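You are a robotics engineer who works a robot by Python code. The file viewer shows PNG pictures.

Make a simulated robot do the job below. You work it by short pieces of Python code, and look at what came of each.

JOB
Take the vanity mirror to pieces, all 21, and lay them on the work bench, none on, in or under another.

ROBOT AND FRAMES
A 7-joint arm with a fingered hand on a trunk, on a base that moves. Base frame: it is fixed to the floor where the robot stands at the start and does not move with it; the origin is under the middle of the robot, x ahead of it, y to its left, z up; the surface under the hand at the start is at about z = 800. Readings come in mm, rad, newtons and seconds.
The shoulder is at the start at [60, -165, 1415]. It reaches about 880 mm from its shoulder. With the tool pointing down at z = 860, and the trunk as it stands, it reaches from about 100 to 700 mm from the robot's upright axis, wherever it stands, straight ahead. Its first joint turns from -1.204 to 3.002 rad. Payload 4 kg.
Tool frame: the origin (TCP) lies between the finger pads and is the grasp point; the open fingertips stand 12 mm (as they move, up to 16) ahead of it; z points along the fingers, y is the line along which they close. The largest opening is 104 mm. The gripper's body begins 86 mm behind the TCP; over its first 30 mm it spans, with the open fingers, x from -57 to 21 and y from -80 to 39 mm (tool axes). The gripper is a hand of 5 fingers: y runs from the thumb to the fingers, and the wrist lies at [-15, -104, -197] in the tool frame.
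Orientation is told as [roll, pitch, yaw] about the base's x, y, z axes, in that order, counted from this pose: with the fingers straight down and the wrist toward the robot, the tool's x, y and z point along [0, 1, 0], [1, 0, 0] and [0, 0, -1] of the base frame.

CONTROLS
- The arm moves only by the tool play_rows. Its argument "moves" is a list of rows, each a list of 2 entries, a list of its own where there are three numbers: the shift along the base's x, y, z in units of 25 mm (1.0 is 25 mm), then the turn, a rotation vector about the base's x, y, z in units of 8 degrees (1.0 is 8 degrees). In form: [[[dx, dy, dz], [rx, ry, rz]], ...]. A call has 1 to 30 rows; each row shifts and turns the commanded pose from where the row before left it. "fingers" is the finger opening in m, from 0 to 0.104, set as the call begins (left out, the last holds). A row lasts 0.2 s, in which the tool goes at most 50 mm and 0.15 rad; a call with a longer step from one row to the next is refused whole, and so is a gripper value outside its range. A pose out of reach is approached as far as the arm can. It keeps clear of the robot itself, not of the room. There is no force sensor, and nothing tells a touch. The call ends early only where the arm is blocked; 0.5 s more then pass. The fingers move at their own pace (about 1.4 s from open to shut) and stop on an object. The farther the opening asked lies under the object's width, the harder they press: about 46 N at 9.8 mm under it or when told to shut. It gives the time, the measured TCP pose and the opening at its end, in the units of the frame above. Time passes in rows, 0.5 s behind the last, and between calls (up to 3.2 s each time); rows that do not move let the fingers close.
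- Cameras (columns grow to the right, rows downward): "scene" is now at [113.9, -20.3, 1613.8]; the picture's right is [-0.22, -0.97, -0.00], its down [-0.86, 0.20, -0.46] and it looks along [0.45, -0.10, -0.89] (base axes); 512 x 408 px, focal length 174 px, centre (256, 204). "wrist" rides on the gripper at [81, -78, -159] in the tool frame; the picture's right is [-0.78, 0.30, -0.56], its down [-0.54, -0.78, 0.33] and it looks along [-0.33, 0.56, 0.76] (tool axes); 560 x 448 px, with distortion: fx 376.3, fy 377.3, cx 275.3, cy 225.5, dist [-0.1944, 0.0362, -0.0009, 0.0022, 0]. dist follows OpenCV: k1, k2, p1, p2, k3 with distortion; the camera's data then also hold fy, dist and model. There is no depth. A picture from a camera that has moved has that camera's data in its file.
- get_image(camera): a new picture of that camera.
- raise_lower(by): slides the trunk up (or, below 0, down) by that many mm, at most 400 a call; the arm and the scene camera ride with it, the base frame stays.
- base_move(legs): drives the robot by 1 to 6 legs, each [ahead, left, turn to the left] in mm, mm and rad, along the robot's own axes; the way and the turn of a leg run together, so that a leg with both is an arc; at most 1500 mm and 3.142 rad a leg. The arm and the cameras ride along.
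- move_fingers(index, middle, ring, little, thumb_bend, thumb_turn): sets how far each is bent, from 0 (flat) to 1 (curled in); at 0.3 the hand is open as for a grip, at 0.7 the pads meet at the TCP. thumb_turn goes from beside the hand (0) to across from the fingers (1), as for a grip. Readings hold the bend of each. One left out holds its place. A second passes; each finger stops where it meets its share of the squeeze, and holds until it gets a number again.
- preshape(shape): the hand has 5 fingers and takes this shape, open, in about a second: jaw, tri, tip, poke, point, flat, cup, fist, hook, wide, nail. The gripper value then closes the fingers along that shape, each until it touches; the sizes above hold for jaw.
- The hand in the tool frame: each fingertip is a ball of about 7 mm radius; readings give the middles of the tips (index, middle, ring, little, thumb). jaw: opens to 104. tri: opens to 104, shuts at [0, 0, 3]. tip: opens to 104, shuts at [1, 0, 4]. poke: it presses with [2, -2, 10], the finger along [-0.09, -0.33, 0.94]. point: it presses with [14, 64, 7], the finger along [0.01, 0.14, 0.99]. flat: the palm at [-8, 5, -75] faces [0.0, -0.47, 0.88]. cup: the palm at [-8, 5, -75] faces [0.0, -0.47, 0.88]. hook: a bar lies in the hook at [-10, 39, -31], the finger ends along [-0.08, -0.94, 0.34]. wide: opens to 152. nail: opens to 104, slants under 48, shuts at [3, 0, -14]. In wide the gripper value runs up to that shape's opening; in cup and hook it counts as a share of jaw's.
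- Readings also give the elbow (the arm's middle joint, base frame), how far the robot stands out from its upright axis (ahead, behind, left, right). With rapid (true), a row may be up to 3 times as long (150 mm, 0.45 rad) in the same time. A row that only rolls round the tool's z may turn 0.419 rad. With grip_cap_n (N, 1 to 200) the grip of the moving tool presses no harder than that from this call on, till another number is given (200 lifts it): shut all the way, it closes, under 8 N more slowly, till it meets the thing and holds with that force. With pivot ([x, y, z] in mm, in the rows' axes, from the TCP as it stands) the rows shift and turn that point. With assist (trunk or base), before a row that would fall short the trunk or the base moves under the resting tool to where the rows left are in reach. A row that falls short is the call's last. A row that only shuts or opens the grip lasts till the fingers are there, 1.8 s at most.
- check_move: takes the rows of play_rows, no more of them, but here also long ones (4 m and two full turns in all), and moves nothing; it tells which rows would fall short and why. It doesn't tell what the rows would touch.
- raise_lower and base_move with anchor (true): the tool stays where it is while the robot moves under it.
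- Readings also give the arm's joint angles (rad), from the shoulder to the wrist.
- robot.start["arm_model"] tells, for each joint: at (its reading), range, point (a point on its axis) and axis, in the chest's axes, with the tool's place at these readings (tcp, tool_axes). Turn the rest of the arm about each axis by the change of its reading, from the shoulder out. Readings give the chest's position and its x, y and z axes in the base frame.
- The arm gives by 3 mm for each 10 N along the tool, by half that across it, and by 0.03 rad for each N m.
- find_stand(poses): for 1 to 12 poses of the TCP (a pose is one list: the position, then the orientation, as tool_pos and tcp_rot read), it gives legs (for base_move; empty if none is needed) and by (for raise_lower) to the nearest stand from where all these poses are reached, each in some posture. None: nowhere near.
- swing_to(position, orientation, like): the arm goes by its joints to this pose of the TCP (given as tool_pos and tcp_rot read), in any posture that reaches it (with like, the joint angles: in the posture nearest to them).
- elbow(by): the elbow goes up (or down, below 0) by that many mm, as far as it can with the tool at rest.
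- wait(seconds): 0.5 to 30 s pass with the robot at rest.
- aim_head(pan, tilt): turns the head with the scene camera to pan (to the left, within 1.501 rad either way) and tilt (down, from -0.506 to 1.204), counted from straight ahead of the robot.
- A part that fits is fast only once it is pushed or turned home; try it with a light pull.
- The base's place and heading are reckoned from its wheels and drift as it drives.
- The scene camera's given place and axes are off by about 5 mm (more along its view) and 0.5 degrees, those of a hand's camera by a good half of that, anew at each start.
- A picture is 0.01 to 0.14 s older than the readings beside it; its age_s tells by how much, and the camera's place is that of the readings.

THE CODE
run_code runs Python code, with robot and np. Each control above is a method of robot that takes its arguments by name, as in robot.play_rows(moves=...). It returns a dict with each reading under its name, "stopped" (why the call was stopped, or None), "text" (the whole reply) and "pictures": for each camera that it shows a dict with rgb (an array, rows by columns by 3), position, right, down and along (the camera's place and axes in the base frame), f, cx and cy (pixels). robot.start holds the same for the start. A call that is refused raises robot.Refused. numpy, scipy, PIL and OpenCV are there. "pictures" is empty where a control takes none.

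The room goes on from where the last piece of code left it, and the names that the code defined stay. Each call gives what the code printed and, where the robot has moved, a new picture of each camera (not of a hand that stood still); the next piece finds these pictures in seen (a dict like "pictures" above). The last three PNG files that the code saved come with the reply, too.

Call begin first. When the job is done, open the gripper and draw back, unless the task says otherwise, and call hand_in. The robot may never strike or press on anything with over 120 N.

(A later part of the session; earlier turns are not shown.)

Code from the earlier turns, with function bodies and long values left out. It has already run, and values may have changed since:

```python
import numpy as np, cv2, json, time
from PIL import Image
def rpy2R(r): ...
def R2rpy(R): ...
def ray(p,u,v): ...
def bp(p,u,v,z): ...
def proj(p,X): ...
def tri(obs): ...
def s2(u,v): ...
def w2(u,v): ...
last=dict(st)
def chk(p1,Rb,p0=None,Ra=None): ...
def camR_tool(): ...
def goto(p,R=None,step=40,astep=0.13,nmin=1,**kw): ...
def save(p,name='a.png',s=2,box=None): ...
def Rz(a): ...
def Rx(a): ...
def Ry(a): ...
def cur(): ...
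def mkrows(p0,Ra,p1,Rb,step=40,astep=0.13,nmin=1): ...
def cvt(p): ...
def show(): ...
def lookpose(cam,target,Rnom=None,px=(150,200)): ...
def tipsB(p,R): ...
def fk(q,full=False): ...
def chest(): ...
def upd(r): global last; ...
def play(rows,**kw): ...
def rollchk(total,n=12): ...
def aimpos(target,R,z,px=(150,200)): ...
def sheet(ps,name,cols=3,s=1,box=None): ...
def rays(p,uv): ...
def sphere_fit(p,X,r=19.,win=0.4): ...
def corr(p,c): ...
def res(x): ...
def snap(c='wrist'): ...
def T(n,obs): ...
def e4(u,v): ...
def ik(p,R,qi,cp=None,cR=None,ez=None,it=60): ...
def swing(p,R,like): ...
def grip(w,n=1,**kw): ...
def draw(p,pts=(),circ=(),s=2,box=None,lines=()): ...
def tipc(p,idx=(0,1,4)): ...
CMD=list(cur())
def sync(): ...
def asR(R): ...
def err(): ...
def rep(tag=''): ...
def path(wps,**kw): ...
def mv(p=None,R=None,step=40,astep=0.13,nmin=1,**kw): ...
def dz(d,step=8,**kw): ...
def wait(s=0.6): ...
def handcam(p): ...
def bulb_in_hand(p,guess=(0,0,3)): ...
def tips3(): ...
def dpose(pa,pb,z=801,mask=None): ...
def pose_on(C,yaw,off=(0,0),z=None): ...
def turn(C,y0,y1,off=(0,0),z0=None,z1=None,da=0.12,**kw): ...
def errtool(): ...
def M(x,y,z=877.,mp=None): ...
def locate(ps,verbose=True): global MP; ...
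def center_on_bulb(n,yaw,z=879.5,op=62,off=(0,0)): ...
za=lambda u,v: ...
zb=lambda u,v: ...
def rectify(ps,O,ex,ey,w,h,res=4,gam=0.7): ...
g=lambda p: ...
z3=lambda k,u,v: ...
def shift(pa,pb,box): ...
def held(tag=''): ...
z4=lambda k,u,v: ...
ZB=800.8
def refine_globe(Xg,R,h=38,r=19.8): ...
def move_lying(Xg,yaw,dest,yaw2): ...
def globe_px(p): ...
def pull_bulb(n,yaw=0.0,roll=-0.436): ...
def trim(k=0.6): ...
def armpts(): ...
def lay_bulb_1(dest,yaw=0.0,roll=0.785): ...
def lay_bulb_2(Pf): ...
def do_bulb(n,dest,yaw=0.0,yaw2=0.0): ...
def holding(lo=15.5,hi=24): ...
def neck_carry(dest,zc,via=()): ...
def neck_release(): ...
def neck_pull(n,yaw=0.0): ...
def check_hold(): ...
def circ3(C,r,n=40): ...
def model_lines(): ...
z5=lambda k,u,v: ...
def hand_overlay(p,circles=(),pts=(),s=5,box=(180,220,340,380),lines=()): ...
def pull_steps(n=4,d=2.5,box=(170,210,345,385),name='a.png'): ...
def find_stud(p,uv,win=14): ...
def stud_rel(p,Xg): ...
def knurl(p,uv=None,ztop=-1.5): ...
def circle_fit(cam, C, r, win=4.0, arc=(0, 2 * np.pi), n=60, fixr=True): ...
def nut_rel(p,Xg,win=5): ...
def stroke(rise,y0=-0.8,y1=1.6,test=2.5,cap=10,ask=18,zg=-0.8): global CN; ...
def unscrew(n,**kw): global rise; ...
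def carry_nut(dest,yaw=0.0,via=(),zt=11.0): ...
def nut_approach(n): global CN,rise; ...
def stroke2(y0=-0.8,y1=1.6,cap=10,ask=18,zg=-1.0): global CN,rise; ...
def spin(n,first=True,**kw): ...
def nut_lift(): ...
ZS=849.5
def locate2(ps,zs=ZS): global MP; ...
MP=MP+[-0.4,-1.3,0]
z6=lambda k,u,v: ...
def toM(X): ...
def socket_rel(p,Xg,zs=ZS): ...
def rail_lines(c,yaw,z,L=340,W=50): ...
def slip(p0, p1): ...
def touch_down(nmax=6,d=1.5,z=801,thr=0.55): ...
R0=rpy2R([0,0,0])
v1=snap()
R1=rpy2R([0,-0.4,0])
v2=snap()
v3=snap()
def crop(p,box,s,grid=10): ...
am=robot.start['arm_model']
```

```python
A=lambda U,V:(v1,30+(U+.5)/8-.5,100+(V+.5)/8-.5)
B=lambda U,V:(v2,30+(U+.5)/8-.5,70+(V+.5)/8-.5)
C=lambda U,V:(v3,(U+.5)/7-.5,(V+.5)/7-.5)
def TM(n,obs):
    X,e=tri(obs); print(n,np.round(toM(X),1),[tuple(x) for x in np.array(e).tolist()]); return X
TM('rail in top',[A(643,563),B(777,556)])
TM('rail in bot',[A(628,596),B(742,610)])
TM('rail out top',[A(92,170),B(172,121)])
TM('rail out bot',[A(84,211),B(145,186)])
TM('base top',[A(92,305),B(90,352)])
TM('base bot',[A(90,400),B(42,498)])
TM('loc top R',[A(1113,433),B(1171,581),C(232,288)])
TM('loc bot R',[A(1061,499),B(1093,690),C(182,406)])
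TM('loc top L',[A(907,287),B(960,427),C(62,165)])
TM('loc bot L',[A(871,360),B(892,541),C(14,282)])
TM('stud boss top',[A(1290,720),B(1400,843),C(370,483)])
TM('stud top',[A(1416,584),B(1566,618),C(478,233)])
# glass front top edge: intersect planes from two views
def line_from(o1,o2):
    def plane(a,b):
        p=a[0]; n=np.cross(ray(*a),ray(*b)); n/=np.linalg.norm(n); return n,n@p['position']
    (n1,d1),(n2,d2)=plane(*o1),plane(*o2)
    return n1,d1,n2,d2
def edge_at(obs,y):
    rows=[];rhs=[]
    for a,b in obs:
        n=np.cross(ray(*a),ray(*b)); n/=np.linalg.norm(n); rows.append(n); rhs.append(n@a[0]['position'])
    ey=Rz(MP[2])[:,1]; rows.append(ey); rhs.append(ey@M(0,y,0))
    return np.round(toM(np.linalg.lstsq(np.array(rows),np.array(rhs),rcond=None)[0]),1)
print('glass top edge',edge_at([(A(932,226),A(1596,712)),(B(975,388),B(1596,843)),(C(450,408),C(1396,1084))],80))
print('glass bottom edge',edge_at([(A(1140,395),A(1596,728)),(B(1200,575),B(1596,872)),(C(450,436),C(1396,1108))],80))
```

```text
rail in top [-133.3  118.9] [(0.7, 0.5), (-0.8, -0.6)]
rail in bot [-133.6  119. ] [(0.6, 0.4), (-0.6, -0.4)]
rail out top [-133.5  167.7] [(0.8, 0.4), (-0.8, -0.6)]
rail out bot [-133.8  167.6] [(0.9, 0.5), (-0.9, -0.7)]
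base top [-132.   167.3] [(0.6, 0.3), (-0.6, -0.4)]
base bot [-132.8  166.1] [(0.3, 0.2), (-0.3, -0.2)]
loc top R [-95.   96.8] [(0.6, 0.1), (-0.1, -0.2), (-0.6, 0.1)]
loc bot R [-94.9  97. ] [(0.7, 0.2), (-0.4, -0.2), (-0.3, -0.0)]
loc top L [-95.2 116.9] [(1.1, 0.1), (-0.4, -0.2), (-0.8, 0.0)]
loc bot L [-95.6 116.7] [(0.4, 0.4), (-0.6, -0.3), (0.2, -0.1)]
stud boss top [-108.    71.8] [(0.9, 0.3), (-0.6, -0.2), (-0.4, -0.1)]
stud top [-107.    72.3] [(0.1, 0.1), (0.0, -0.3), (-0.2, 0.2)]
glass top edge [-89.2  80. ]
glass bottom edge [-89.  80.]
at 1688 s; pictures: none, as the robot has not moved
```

```python
toM3=lambda X:np.r_[toM(X),X[2]]
def TM(n,obs):
    X,e=tri(obs); print(n,np.round(toM3(X),1),np.abs(e).max()); return X
TM('rail in top',[A(643,563),B(777,556)])
TM('rail in bot',[A(628,596),B(742,610)])
TM('rail out top',[A(92,170),B(172,121)])
TM('rail out bot',[A(84,211),B(145,186)])
TM('base top',[A(92,305),B(90,352)])
TM('base bot',[A(90,400),B(42,498)])
TM('loc top R',[A(1113,433),B(1171,581),C(232,288)])
TM('loc bot R',[A(1061,499),B(1093,690),C(182,406)])
TM('loc top L',[A(907,287),B(960,427),C(62,165)])
TM('loc bot L',[A(871,360),B(892,541),C(14,282)])
TM('stud boss top',[A(1290,720),B(1400,843),C(370,483)])
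TM('stud top',[A(1416,584),B(1566,618),C(478,233)])
def edge_at(obs,y):
    rows=[];rhs=[]
    for a,b in obs:
        n=np.cross(ray(*a),ray(*b)); n/=np.linalg.norm(n); rows.append(n); rhs.append(n@a[0]['position'])
    ey=Rz(MP[2])[:,1]; rows.append(ey); rhs.append(ey@M(0,y,0))
    return np.round(toM3(np.linalg.lstsq(np.array(rows),np.array(rhs),rcond=None)[0]),1)
print('glass top edge',edge_at([(A(932,226),A(1596,712)),(B(975,388),B(1596,843)),(C(450,408),C(1396,1084))],80))
print('glass bottom edge',edge_at([(A(1140,395),A(1596,728)),(B(1200,575),B(1596,872)),(C(450,436),C(1396,1108))],80))
print(last['text'])
```

```text
rail in top [-133.3  118.9  839.3] 0.8
rail in bot [-133.6  119.   834.5] 0.6
rail out top [-133.5  167.7  839.7] 0.8
rail out bot [-133.8  167.6  834.6] 0.9
base top [-132.   167.3  819.8] 0.6
base bot [-132.8  166.1  807.5] 0.3
loc top R [-95.   96.8 833.6] 0.6
loc bot R [-94.9  97.  821.3] 0.7
loc top L [-95.2 116.9 833.8] 1.1
loc bot L [-95.6 116.7 822.1] 0.6
stud boss top [-108.    71.8  834. ] 0.9
stud top [-107.    72.3  857.2] 0.3
glass top edge [-89.2  80.  833.8]
glass bottom edge [-89.   80.  831.6]
time_s: 1687.5
tool_pos: [323.8, -315.3, 834.0]
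tcp_rot: [-0.004, -0.404, -0.339]
opening: 55.7
shape: tri
bend: [0.49, 0.48, 0.95, 0.96, 0.48, 1.0]
fingertips: [[9.2, 34.6, 3.5], [-8.7, 35.2, 4.4], [-25.3, -7.5, -54.7], [-35.9, -8.3, -61.9], [-0.2, -35.7, 2.9]]
joint angles: [-0.97, 1.566, -0.384, 1.937, -1.258, -0.89, 2.651]
elbow: [59.1, -336.8, 1274.4]
joints allow a turn about the tool's z of: [2.967, -2.443]
trunk travel left (down, up): [-791.0, 119.0]
robot x, y, heading: [175.8, 163.3, -0.345]
stands out: [353.0, 240.0, 240.0, 572.0]
chest position: [173.1, 155.6, 1295.8]
chest axes: [[0.9409, -0.3386, -0.0004], [0.3386, 0.9409, 0.0039], [-0.001, -0.0038, 1.0]]
head pan, tilt: [-0.002, 0.799]
at 1688 s; pictures: none, as the robot has not moved
```

```python
ps=snap('scene')
print('bench left edge',bp(ps,194,201,ZB).round(),bp(ps,151.5,333.5,ZB).round())
path([([420,-100,890],rpy2R([0,-0.1,0]),dict(step=25))])
RL=rpy2R([0,0,np.pi/2+MP[2]])
c=M(-105,144,885)
print(chk(c,RL)['text'][:100])
mv(c,RL,step=25); grip(66,2); rep()
pw=snap()
def srail_lines(cx,cy,yaw,z):
    Rm=Rz(yaw); c=np.array([cx,cy,z]); th=np.linspace(0,2*np.pi,20)
    out=[[c+Rm@[a*130,b*24.5,0] for a,b in [(-1,-1),(-1,1),(1,1),(1,-1),(-1,-1)]]]
    for x in (-105,0,105): out.append([c+Rm@[x+12.5*np.cos(t),12.5*np.sin(t),0] for t in th])
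    return out
cc=M(0,145,0)
Image.fromarray(draw(dict(pw,rgb=g(pw)),lines=srail_lines(cc[0],cc[1],MP[2],838),s=2.5)).save('w.png')
print(socket_rel(pw,M(-105,145,ZS)),M(-105,145,ZS))
```

```text
bench left edge [966. 561. 801.] [342. 552. 801.]
every row is in reach
fingertips at the last pose, as now bent (base frame): [[469.0, -81.0, 882.0],
 p [477.7  44.5 884.6] rpy [-0.003 -0.003  1.548] err [-1.3  0.2 -0.4] [ 0.003 -0.003 -0.001] op 66.3 q [ 0.31  1.08 -0.73  1.98  1.53 -1.05 -1.03] ez 1130.3
(array([477.8  ,  44.746, 849.5  ]), array([ 1.25,  0.5 , 35.5 ]), np.float64(0.39751510427474274)) [479.06   45.219 849.5  ]
at 1695 s; pictures: scene, wrist, w.png
```

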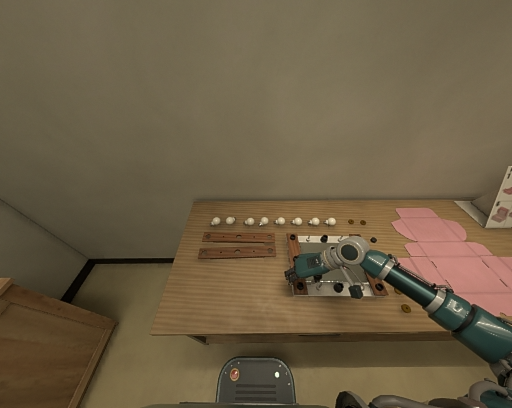

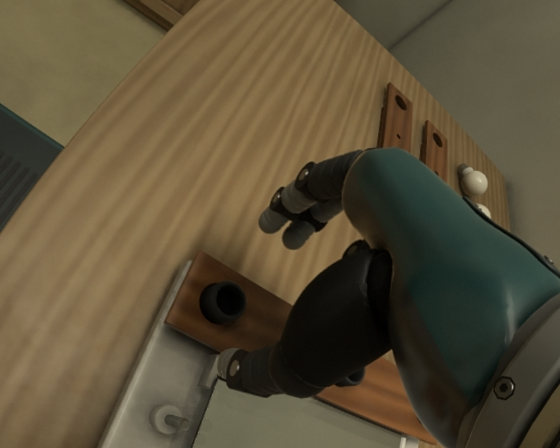

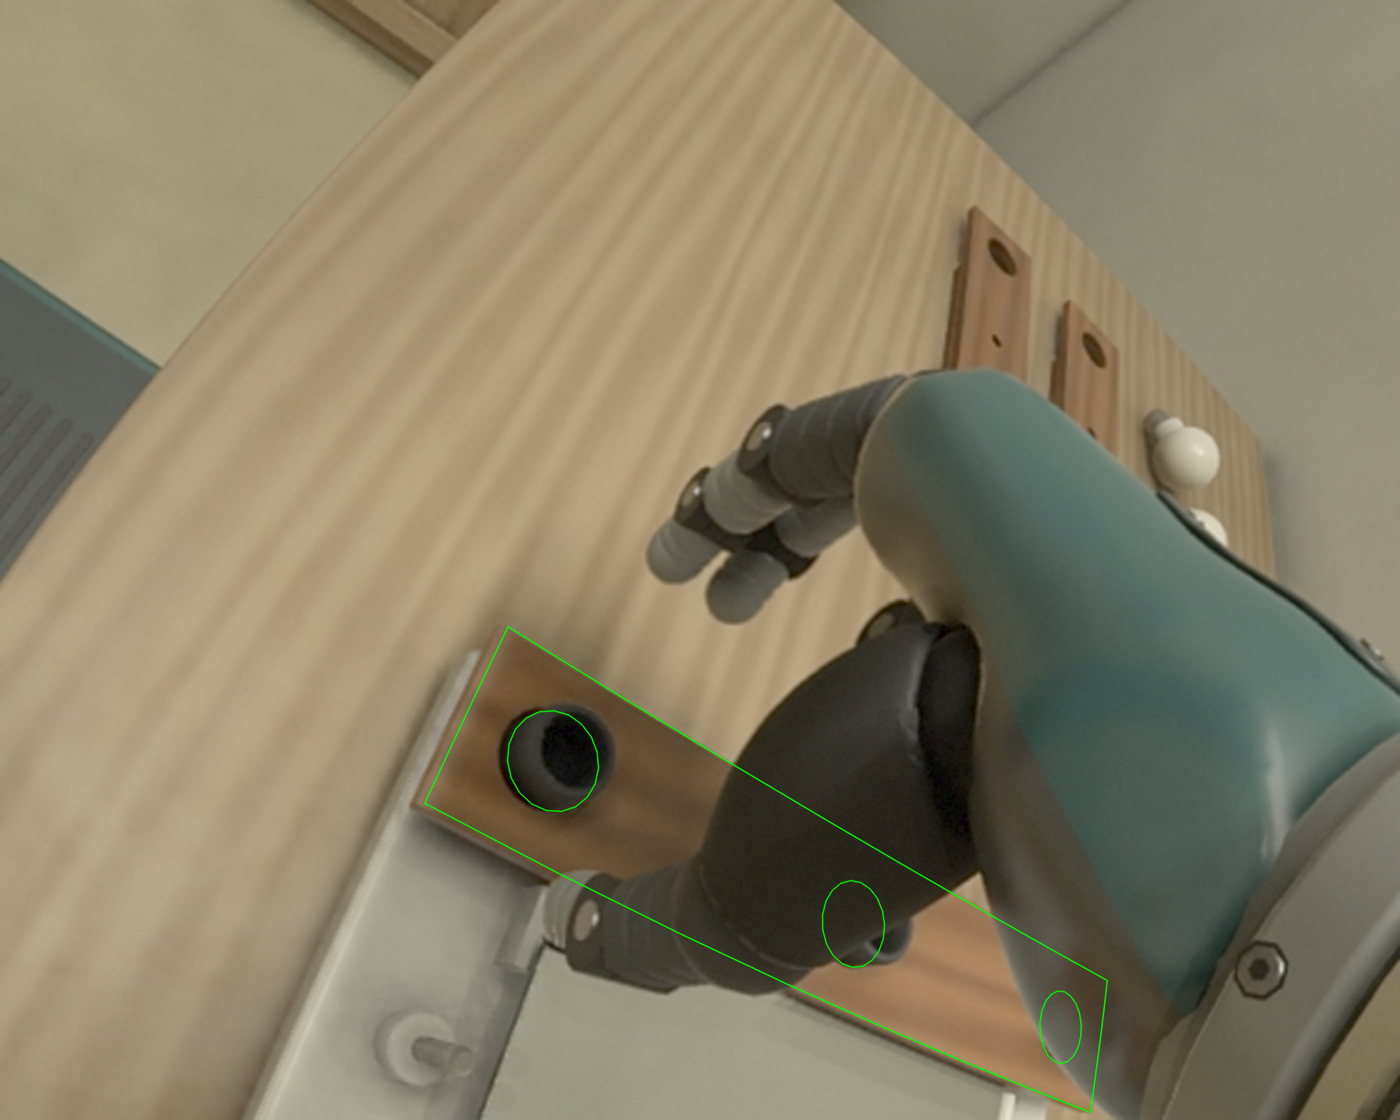

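```python
RLg=Rz(np.pi/2+MP[2])@rpy2R([0,-0.02,0])
S=np.array([477.8,44.7])
mv([S[0]+3,S[1],858],RLg,step=8); rep()
pw=snap(); X,cc,s_=socket_rel(pw,[S[0],S[1]]); print(X,cc,s_)
S=X[:2]
mv([S[0]+2.5,S[1],839.5],RLg,step=5); rep()
pw=snap(); X,cc,s_=socket_rel(pw,[S[0],S[1]]); print(X,cc,s_)
print(tipsB(*cur()), np.array(last['fingertips'])@cur()[1].T+cur()[0])
Image.fromarray(crop(pw,(150,170,380,400),6)).save('w.png')
```

```text
p [479.3  45.4 856. ] rpy [-0.001 -0.023  1.551] err [-1.5  0.7 -2. ] [ 0.003 -0.001  0.002] op 66.3 q [ 0.28  1.03 -0.75  1.91  1.53 -1.02 -1.1 ] ez 1115.6
[478.05   44.695 849.5  ] [ 2.749 -0.235  8.497] 0.3320162147709936
 p [479.   45.6 838.6] rpy [ 0.001 -0.024  1.551] err [-1.5  0.9 -0.9] [0.004 0.001 0.002] op 66.3 q [ 0.27  1.01 -0.76  1.87  1.52 -1.   -1.14] ez 1112.8
[478.061  45.194 849.51 ] [ 2.499  0.646 -9.999] 0.25104022418469163
[[471.  86. 836.]
 [489.  85. 835.]
 [504.  36. 893.]
 [515.  35. 900.]
 [479.   5. 834.]] [[471.119  85.7   835.867]
 [489.399  84.55  835.33 ]
 [504.204  36.248 893.079]
 [514.79   35.066 900.247]
 [478.52    4.853 834.222]]
at 1698 s; pictures: scene, wrist, w.png
```

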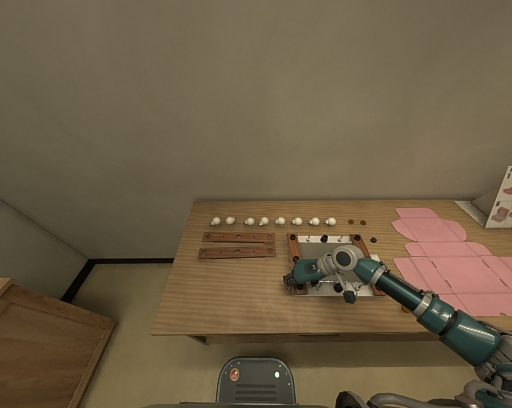

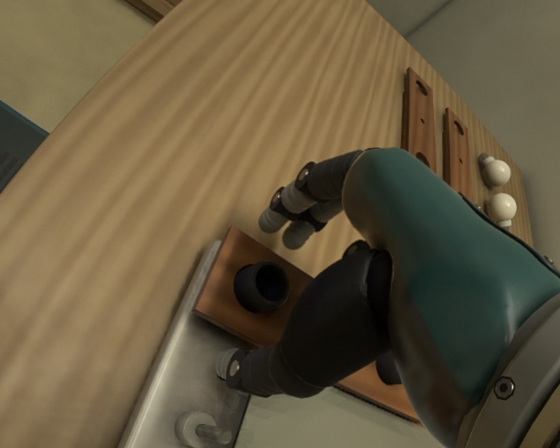

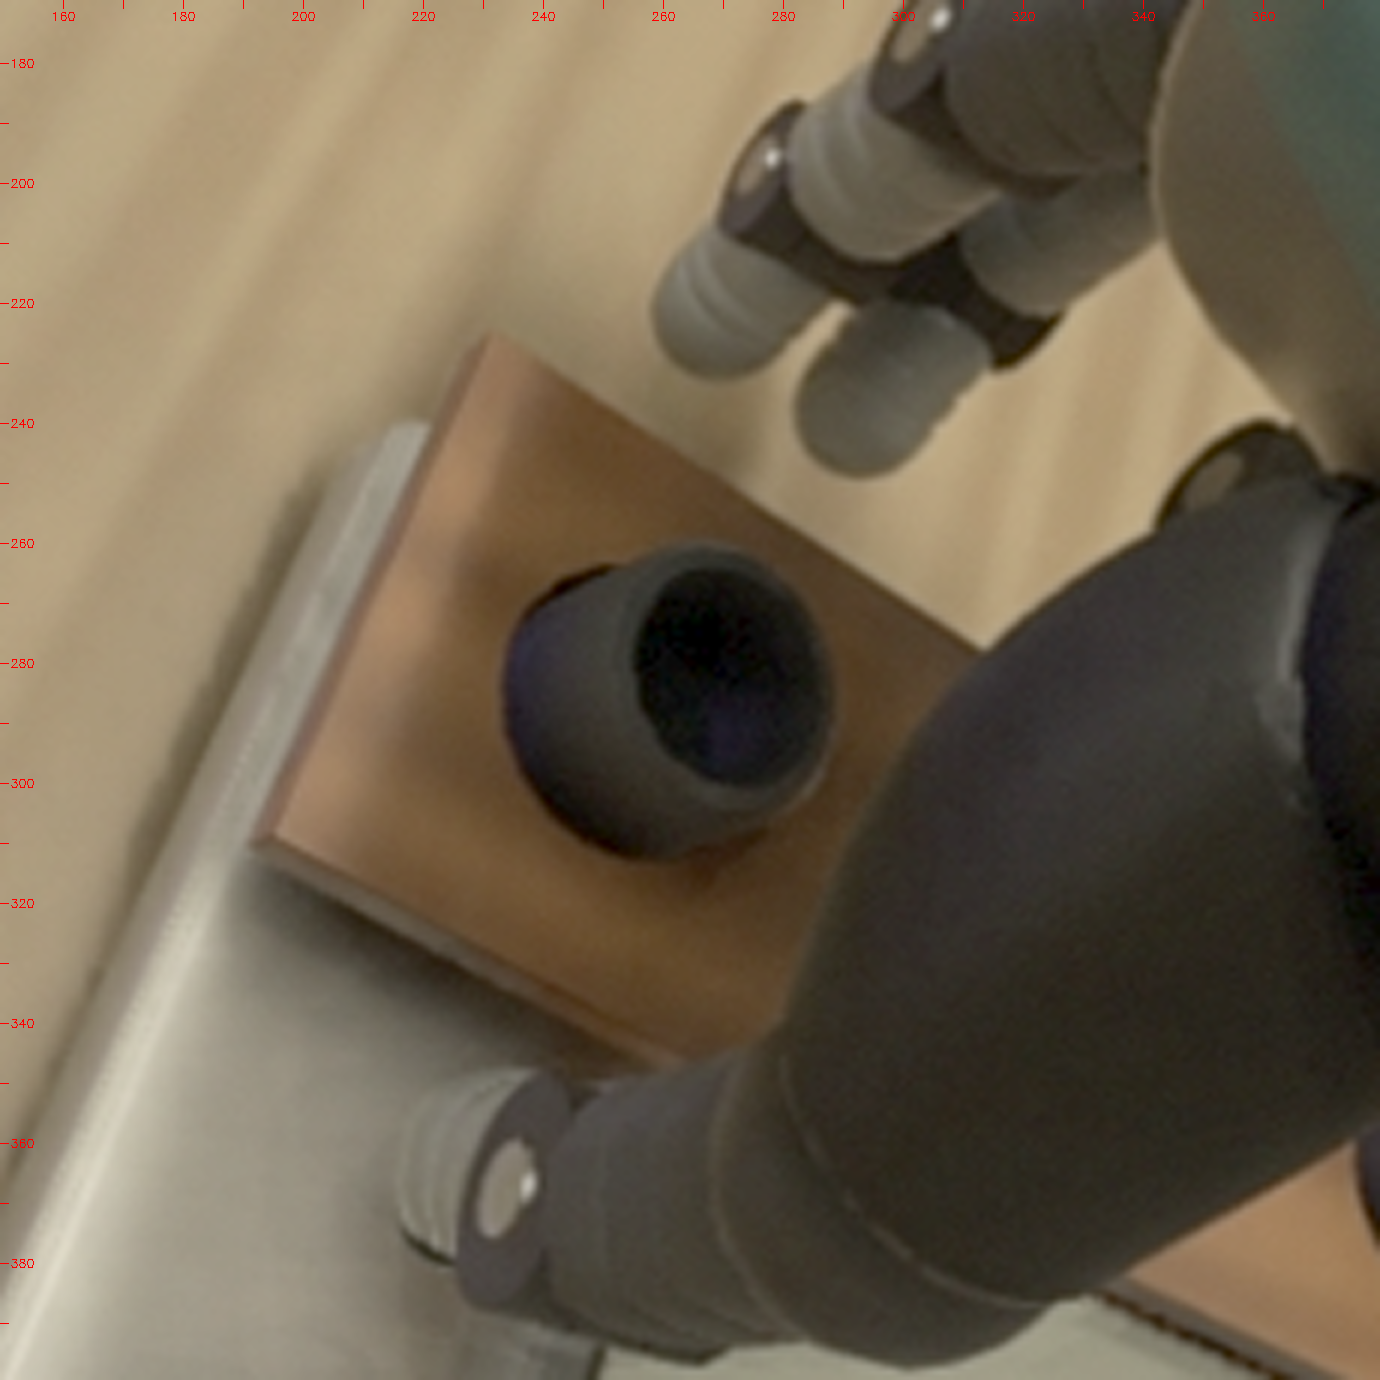

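```python
s0=snap('scene')
grip(40,4,grip_cap_n=22); rep(); print(np.round(tips3(),1))
ims=[snap()]; ss=[snap('scene')]
for d in (3,3,4):
    dz(d,1.5); rep(); ims.append(snap()); ss.append(snap('scene'))
sheet([dict(i,rgb=g(i)) for i in ims],'w.png',2,3,(150,190,440,448))
sheet([dict(i,rgb=g(i)) for i in ss],'s.png',4,7,(275,222,335,305))
```

```text
p [478.9  45.6 838.2] rpy [ 0.001 -0.022  1.551] err [-1.6  0.9 -1.3] [0.002 0.001 0.002] op 43.5 q [ 0.27  1.01 -0.76  1.87  1.52 -1.   -1.14] ez 1112.8
[[  9.1  29.7   5.1]
 [ -8.4  29.8   4.6]
 [ -0.1 -31.1   3.1]]
 p [479.   44.8 840.2] rpy [-0.001 -0.022  1.548] err [-1.6  0.1 -2.3] [ 0.002 -0.001 -0.001] op 42.5 q [ 0.27  1.02 -0.76  1.88  1.52 -1.   -1.13] ez 1110.8
 p [478.1  44.  843. ] rpy [-0.001 -0.022  1.548] err [-2.4 -0.7 -2.5] [ 0.002 -0.001 -0.001] op 42.5 q [ 0.27  1.02 -0.76  1.88  1.53 -1.01 -1.13] ez 1114.1
 p [478.   43.7 847.1] rpy [-0.001 -0.022  1.548] err [-2.6 -1.  -2.4] [ 0.002 -0.001 -0.001] op 42.5 q [ 0.27  1.03 -0.75  1.89  1.53 -1.01 -1.12] ez 1115.3
at 1703 s; pictures: scene, wrist, w.png, s.png
```

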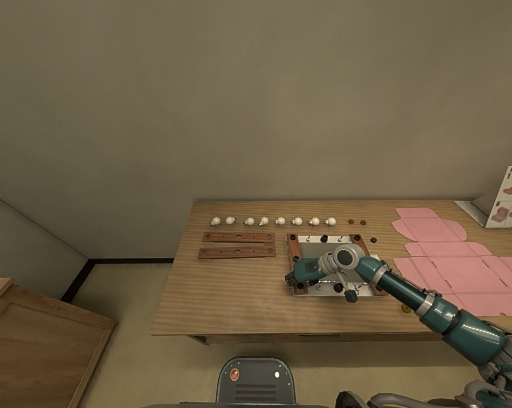

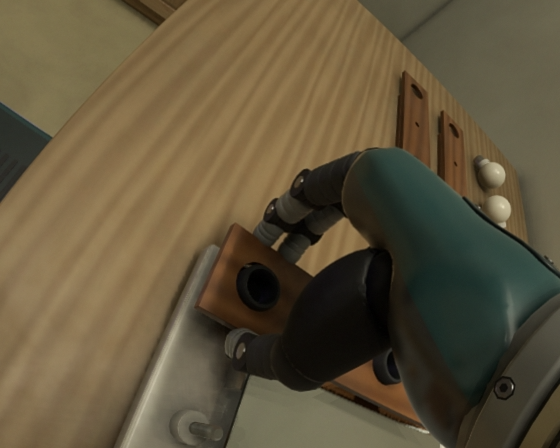

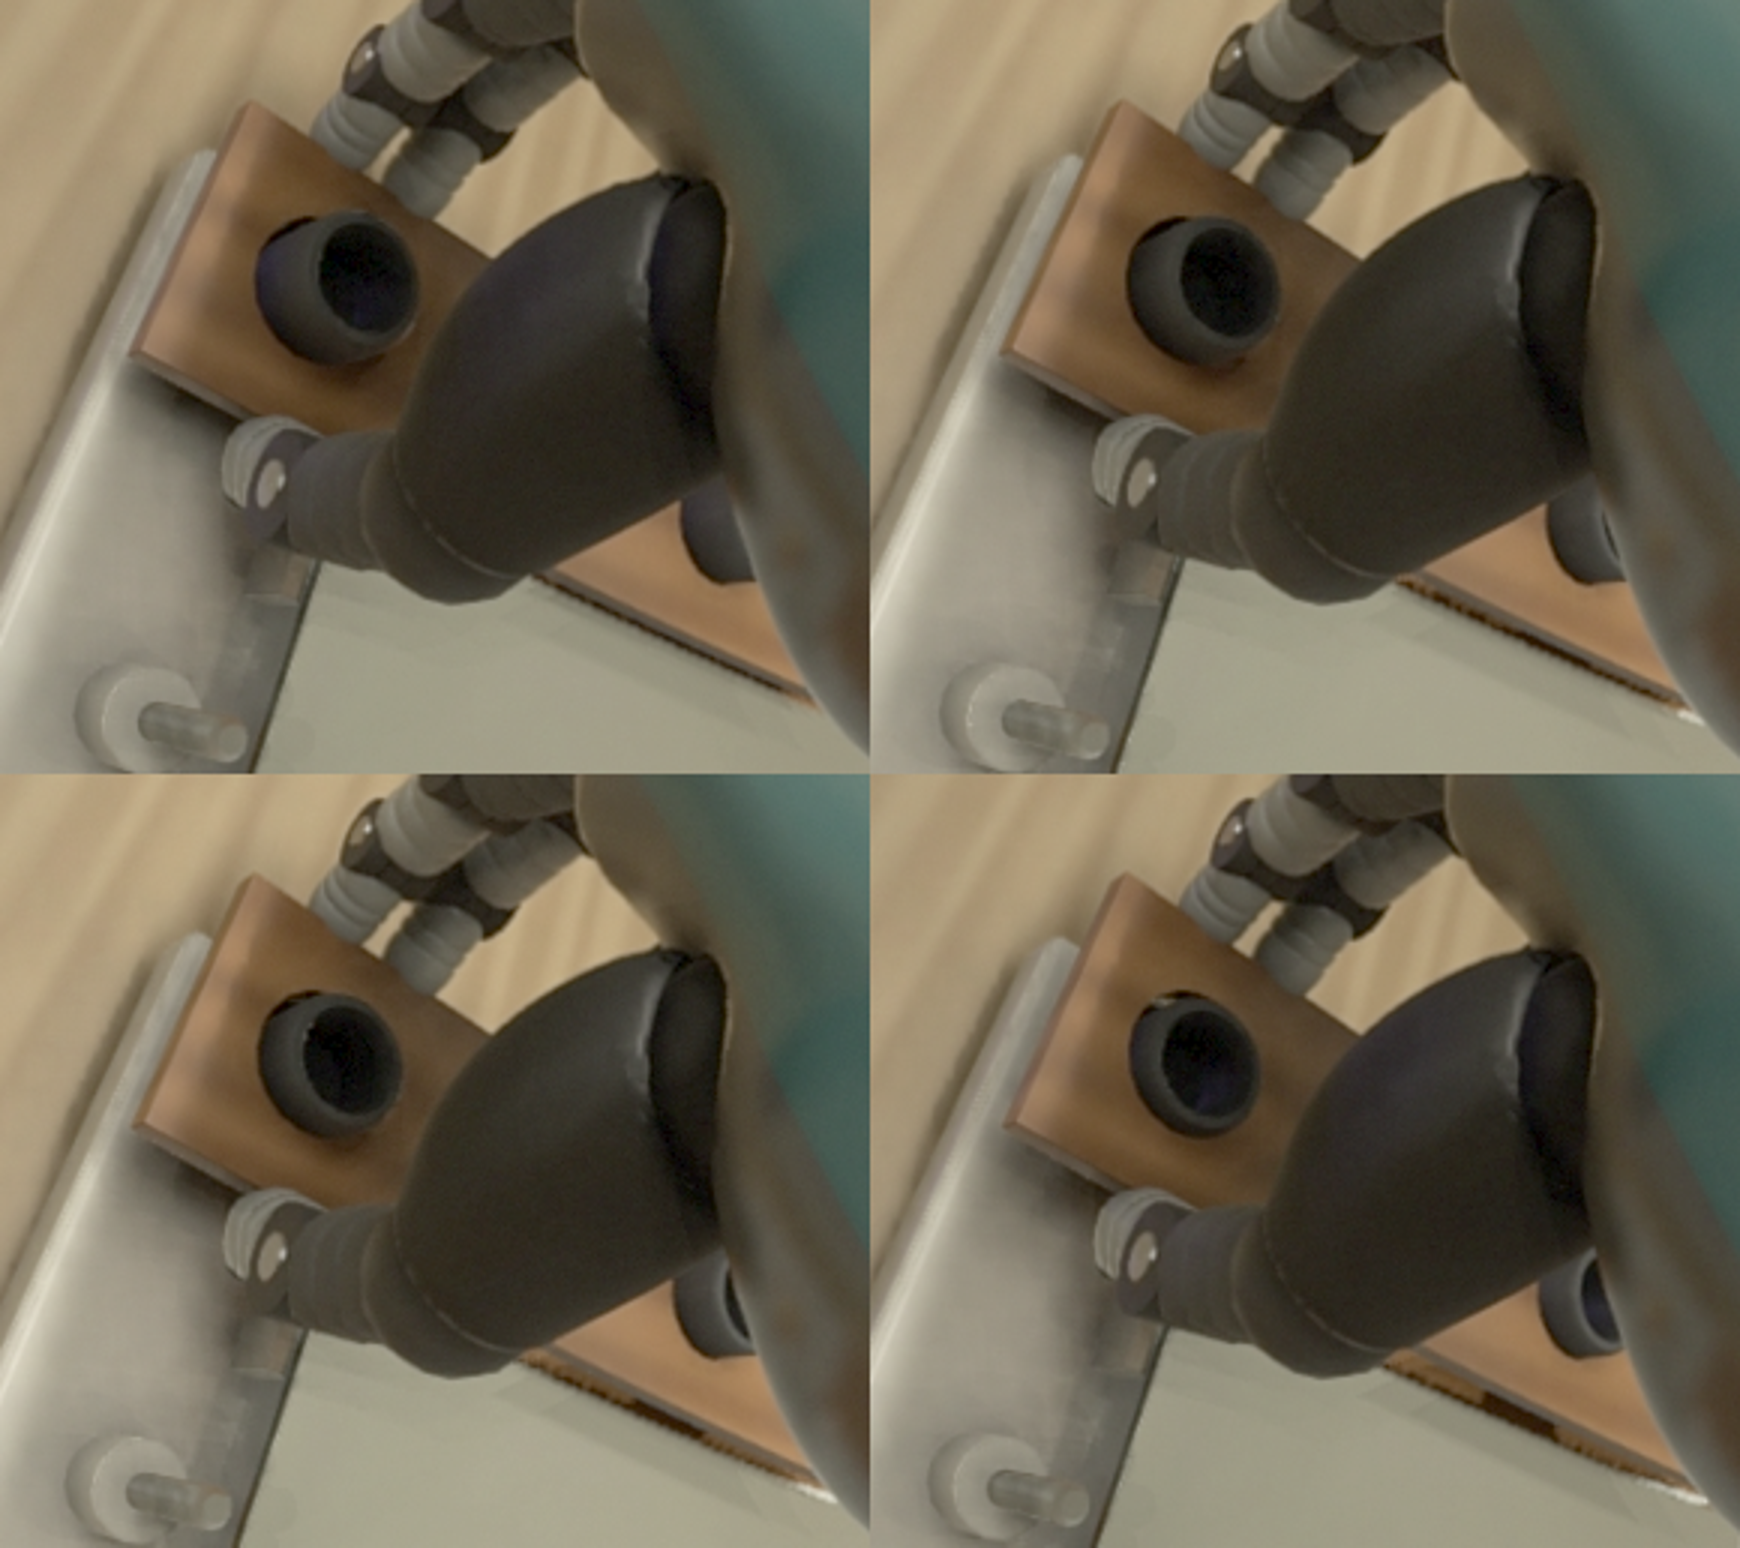

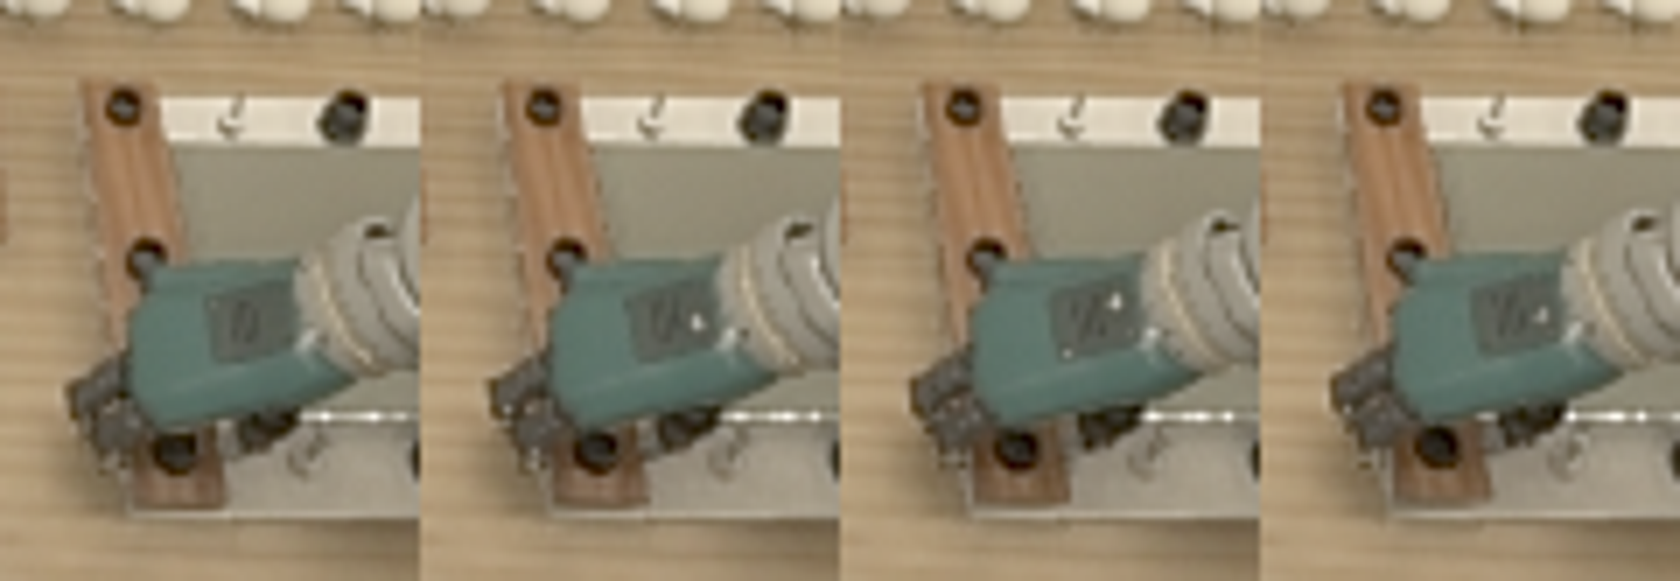

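```python
ims=[snap()]; ss=[snap('scene')]
for i in range(3):
    mv(None,Ry(-0.04)@CMD[1],astep=0.02); rep(); print(np.round(tips3(),1).ravel()); ims.append(snap()); ss.append(snap('scene'))
sheet([dict(i,rgb=g(i)) for i in ims],'w.png',2,3,(150,190,440,448))
sheet([dict(i,rgb=g(i)) for i in ss],'s.png',4,7,(275,222,335,305))
```

```text
p [478.5  43.8 847.5] rpy [-0.041 -0.027  1.551] err [-2.1 -0.9 -2. ] [ 0.006 -0.001  0.001] op 42.6 q [ 0.26  1.04 -0.77  1.91  1.52 -0.96 -1.14] ez 1121.3
[  8.2  28.9   3.8  -8.4  29.6   4.2  -0.3 -29.7   2.9]
 p [479.7  45.3 847.9] rpy [-0.081 -0.029  1.553] err [-0.9  0.6 -1.6] [ 0.007 -0.001  0.002] op 42.6 q [ 0.24  1.06 -0.76  1.93  1.5  -0.91 -1.16] ez 1124.8
[  9.2  28.9   4.8  -9.8  29.1   3.7  -0.3 -29.7   2.9]
 p [479.   44.5 847.7] rpy [-0.124 -0.028  1.555] err [-1.6 -0.2 -1.8] [ 0.005 -0.004  0.003] op 42.6 q [ 0.22  1.08 -0.76  1.96  1.47 -0.87 -1.15] ez 1128.6
[  9.2  28.9   4.8  -9.8  29.1   3.7  -0.3 -29.7   2.9]
at 1706 s; pictures: scene, wrist, w.png, s.png
```

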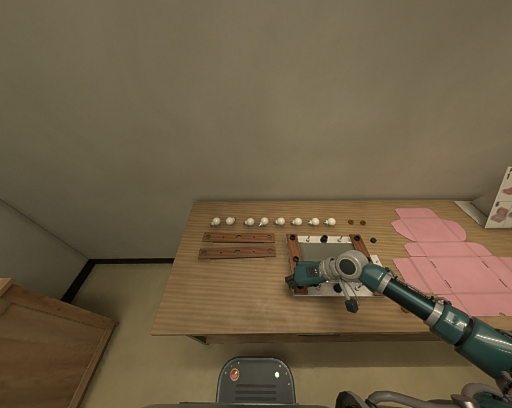

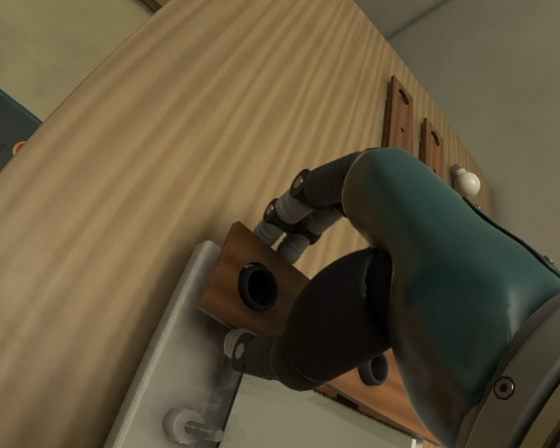

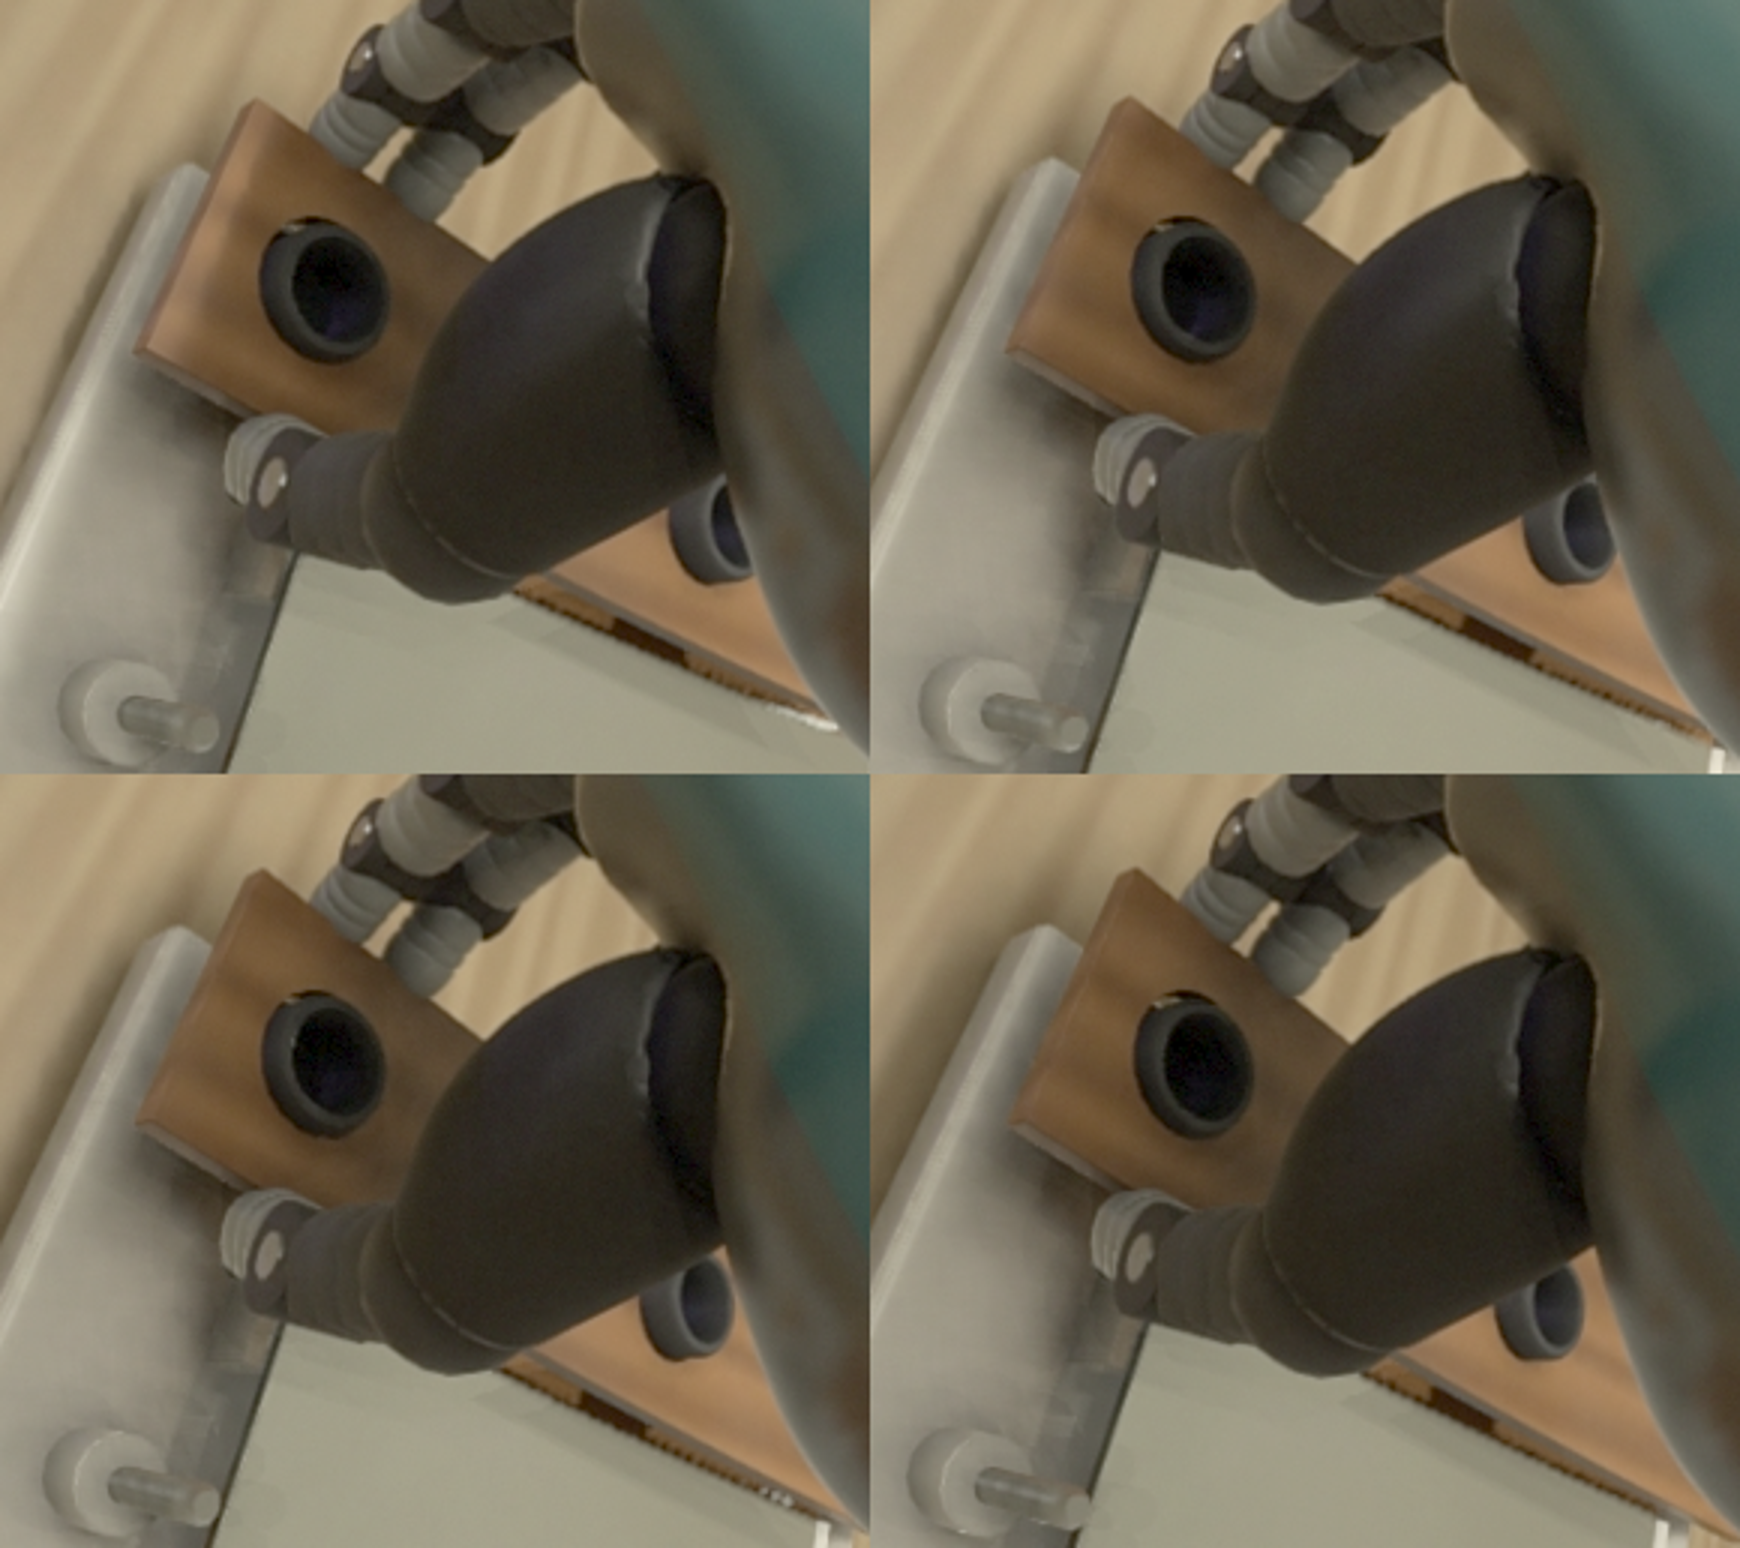

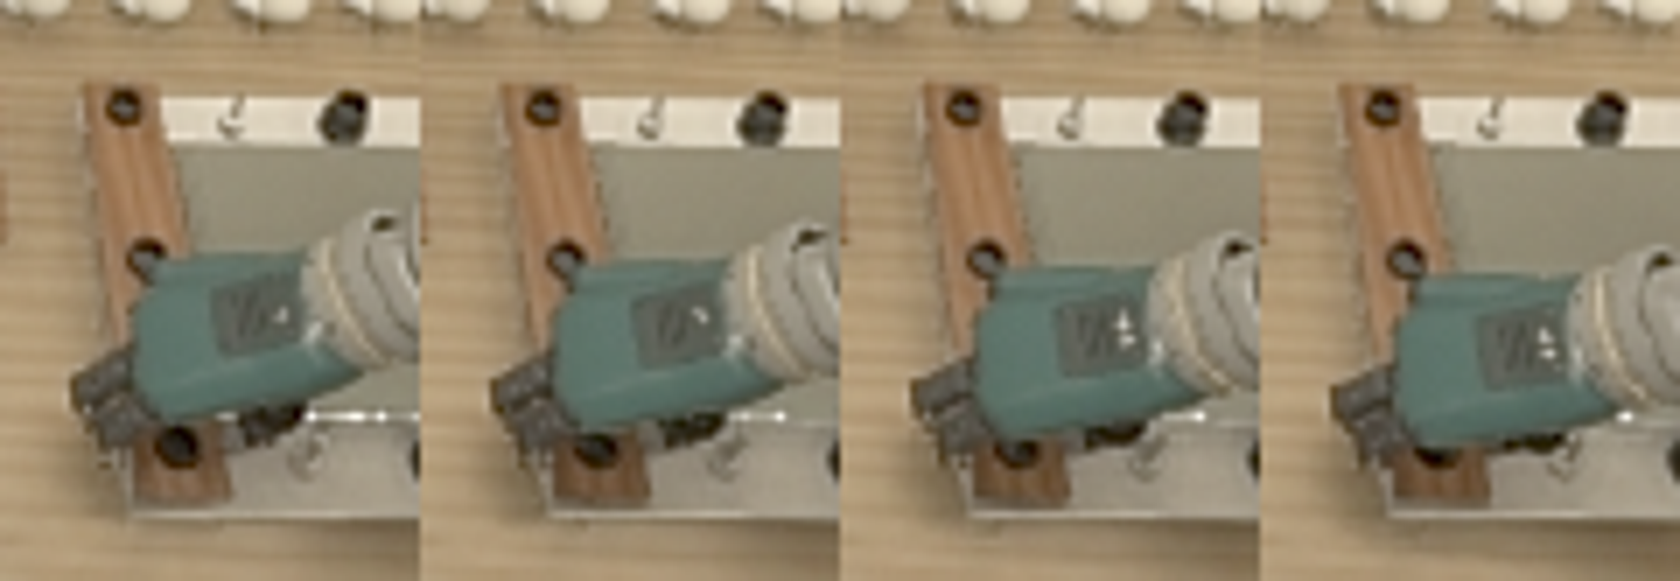

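```python
mv(None,RLg,astep=0.04); mv([S[0]+3,S[1],840.3],RLg,step=3); grip(56,3); rep()
pw=snap(); X,cc,s_=socket_rel(pw,[S[0],S[1]]); print(X,cc,s_)
print(np.round(np.array(last['fingertips'])@cur()[1].T+cur()[0],1)[[0,1,4]])
grip(34,5,grip_cap_n=45); rep(); print(np.round(tips3(),1).ravel(),last['bend'])
ims=[snap()]; ss=[snap('scene')]
for d in (4,4):
    dz(d,2); rep(); ims.append(snap()); ss.append(snap('scene'))
sheet([dict(i,rgb=g(i)) for i in [pw]+ims],'w.png',2,3,(150,190,440,448))
sheet([dict(i,rgb=g(i)) for i in ss],'s.png',4,7,(275,222,335,305))
```

```text
p [479.4  46.5 839.4] rpy [-0.005 -0.029  1.554] err [-1.6  1.9 -0.9] [ 0.009 -0.005  0.005] op 56.5 q [ 0.28  1.01 -0.78  1.87  1.53 -0.99 -1.15] ez 1115.1
[478.273  43.44  849.475] [ 2.749 -1.131 -9.199] 0.25676317851778385
[[471.1  81.8 836.7]
 [489.5  81.4 836.8]
 [478.9  10.9 835.4]]
 p [479.4  46.  839.3] rpy [-0.005 -0.029  1.554] err [-1.6  1.3 -1. ] [ 0.009 -0.005  0.005] op 42.2 q [ 0.28  1.02 -0.78  1.87  1.53 -0.99 -1.15] ez 1115.1
[  7.9  28.    3.7  -8.6  27.9   3.8   0.2 -32.2   3.5] [0.54, 0.54, 1.0, 1.0, 0.54, 1.0]
 p [479.8  45.3 843.8] rpy [-0.005 -0.029  1.554] err [-1.3  0.6 -0.5] [ 0.009 -0.005  0.005] op 36.5 q [ 0.28  1.02 -0.77  1.87  1.54 -0.99 -1.14] ez 1115.0
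 p [478.3  45.9 847.6] rpy [-0.005 -0.029  1.554] err [-2.8  1.2 -0.7] [ 0.009 -0.005  0.005] op 37.1 q [ 0.28  1.03 -0.77  1.88  1.54 -1.   -1.13] ez 1116.9
at 1715 s; pictures: scene, wrist, w.png, s.png
```

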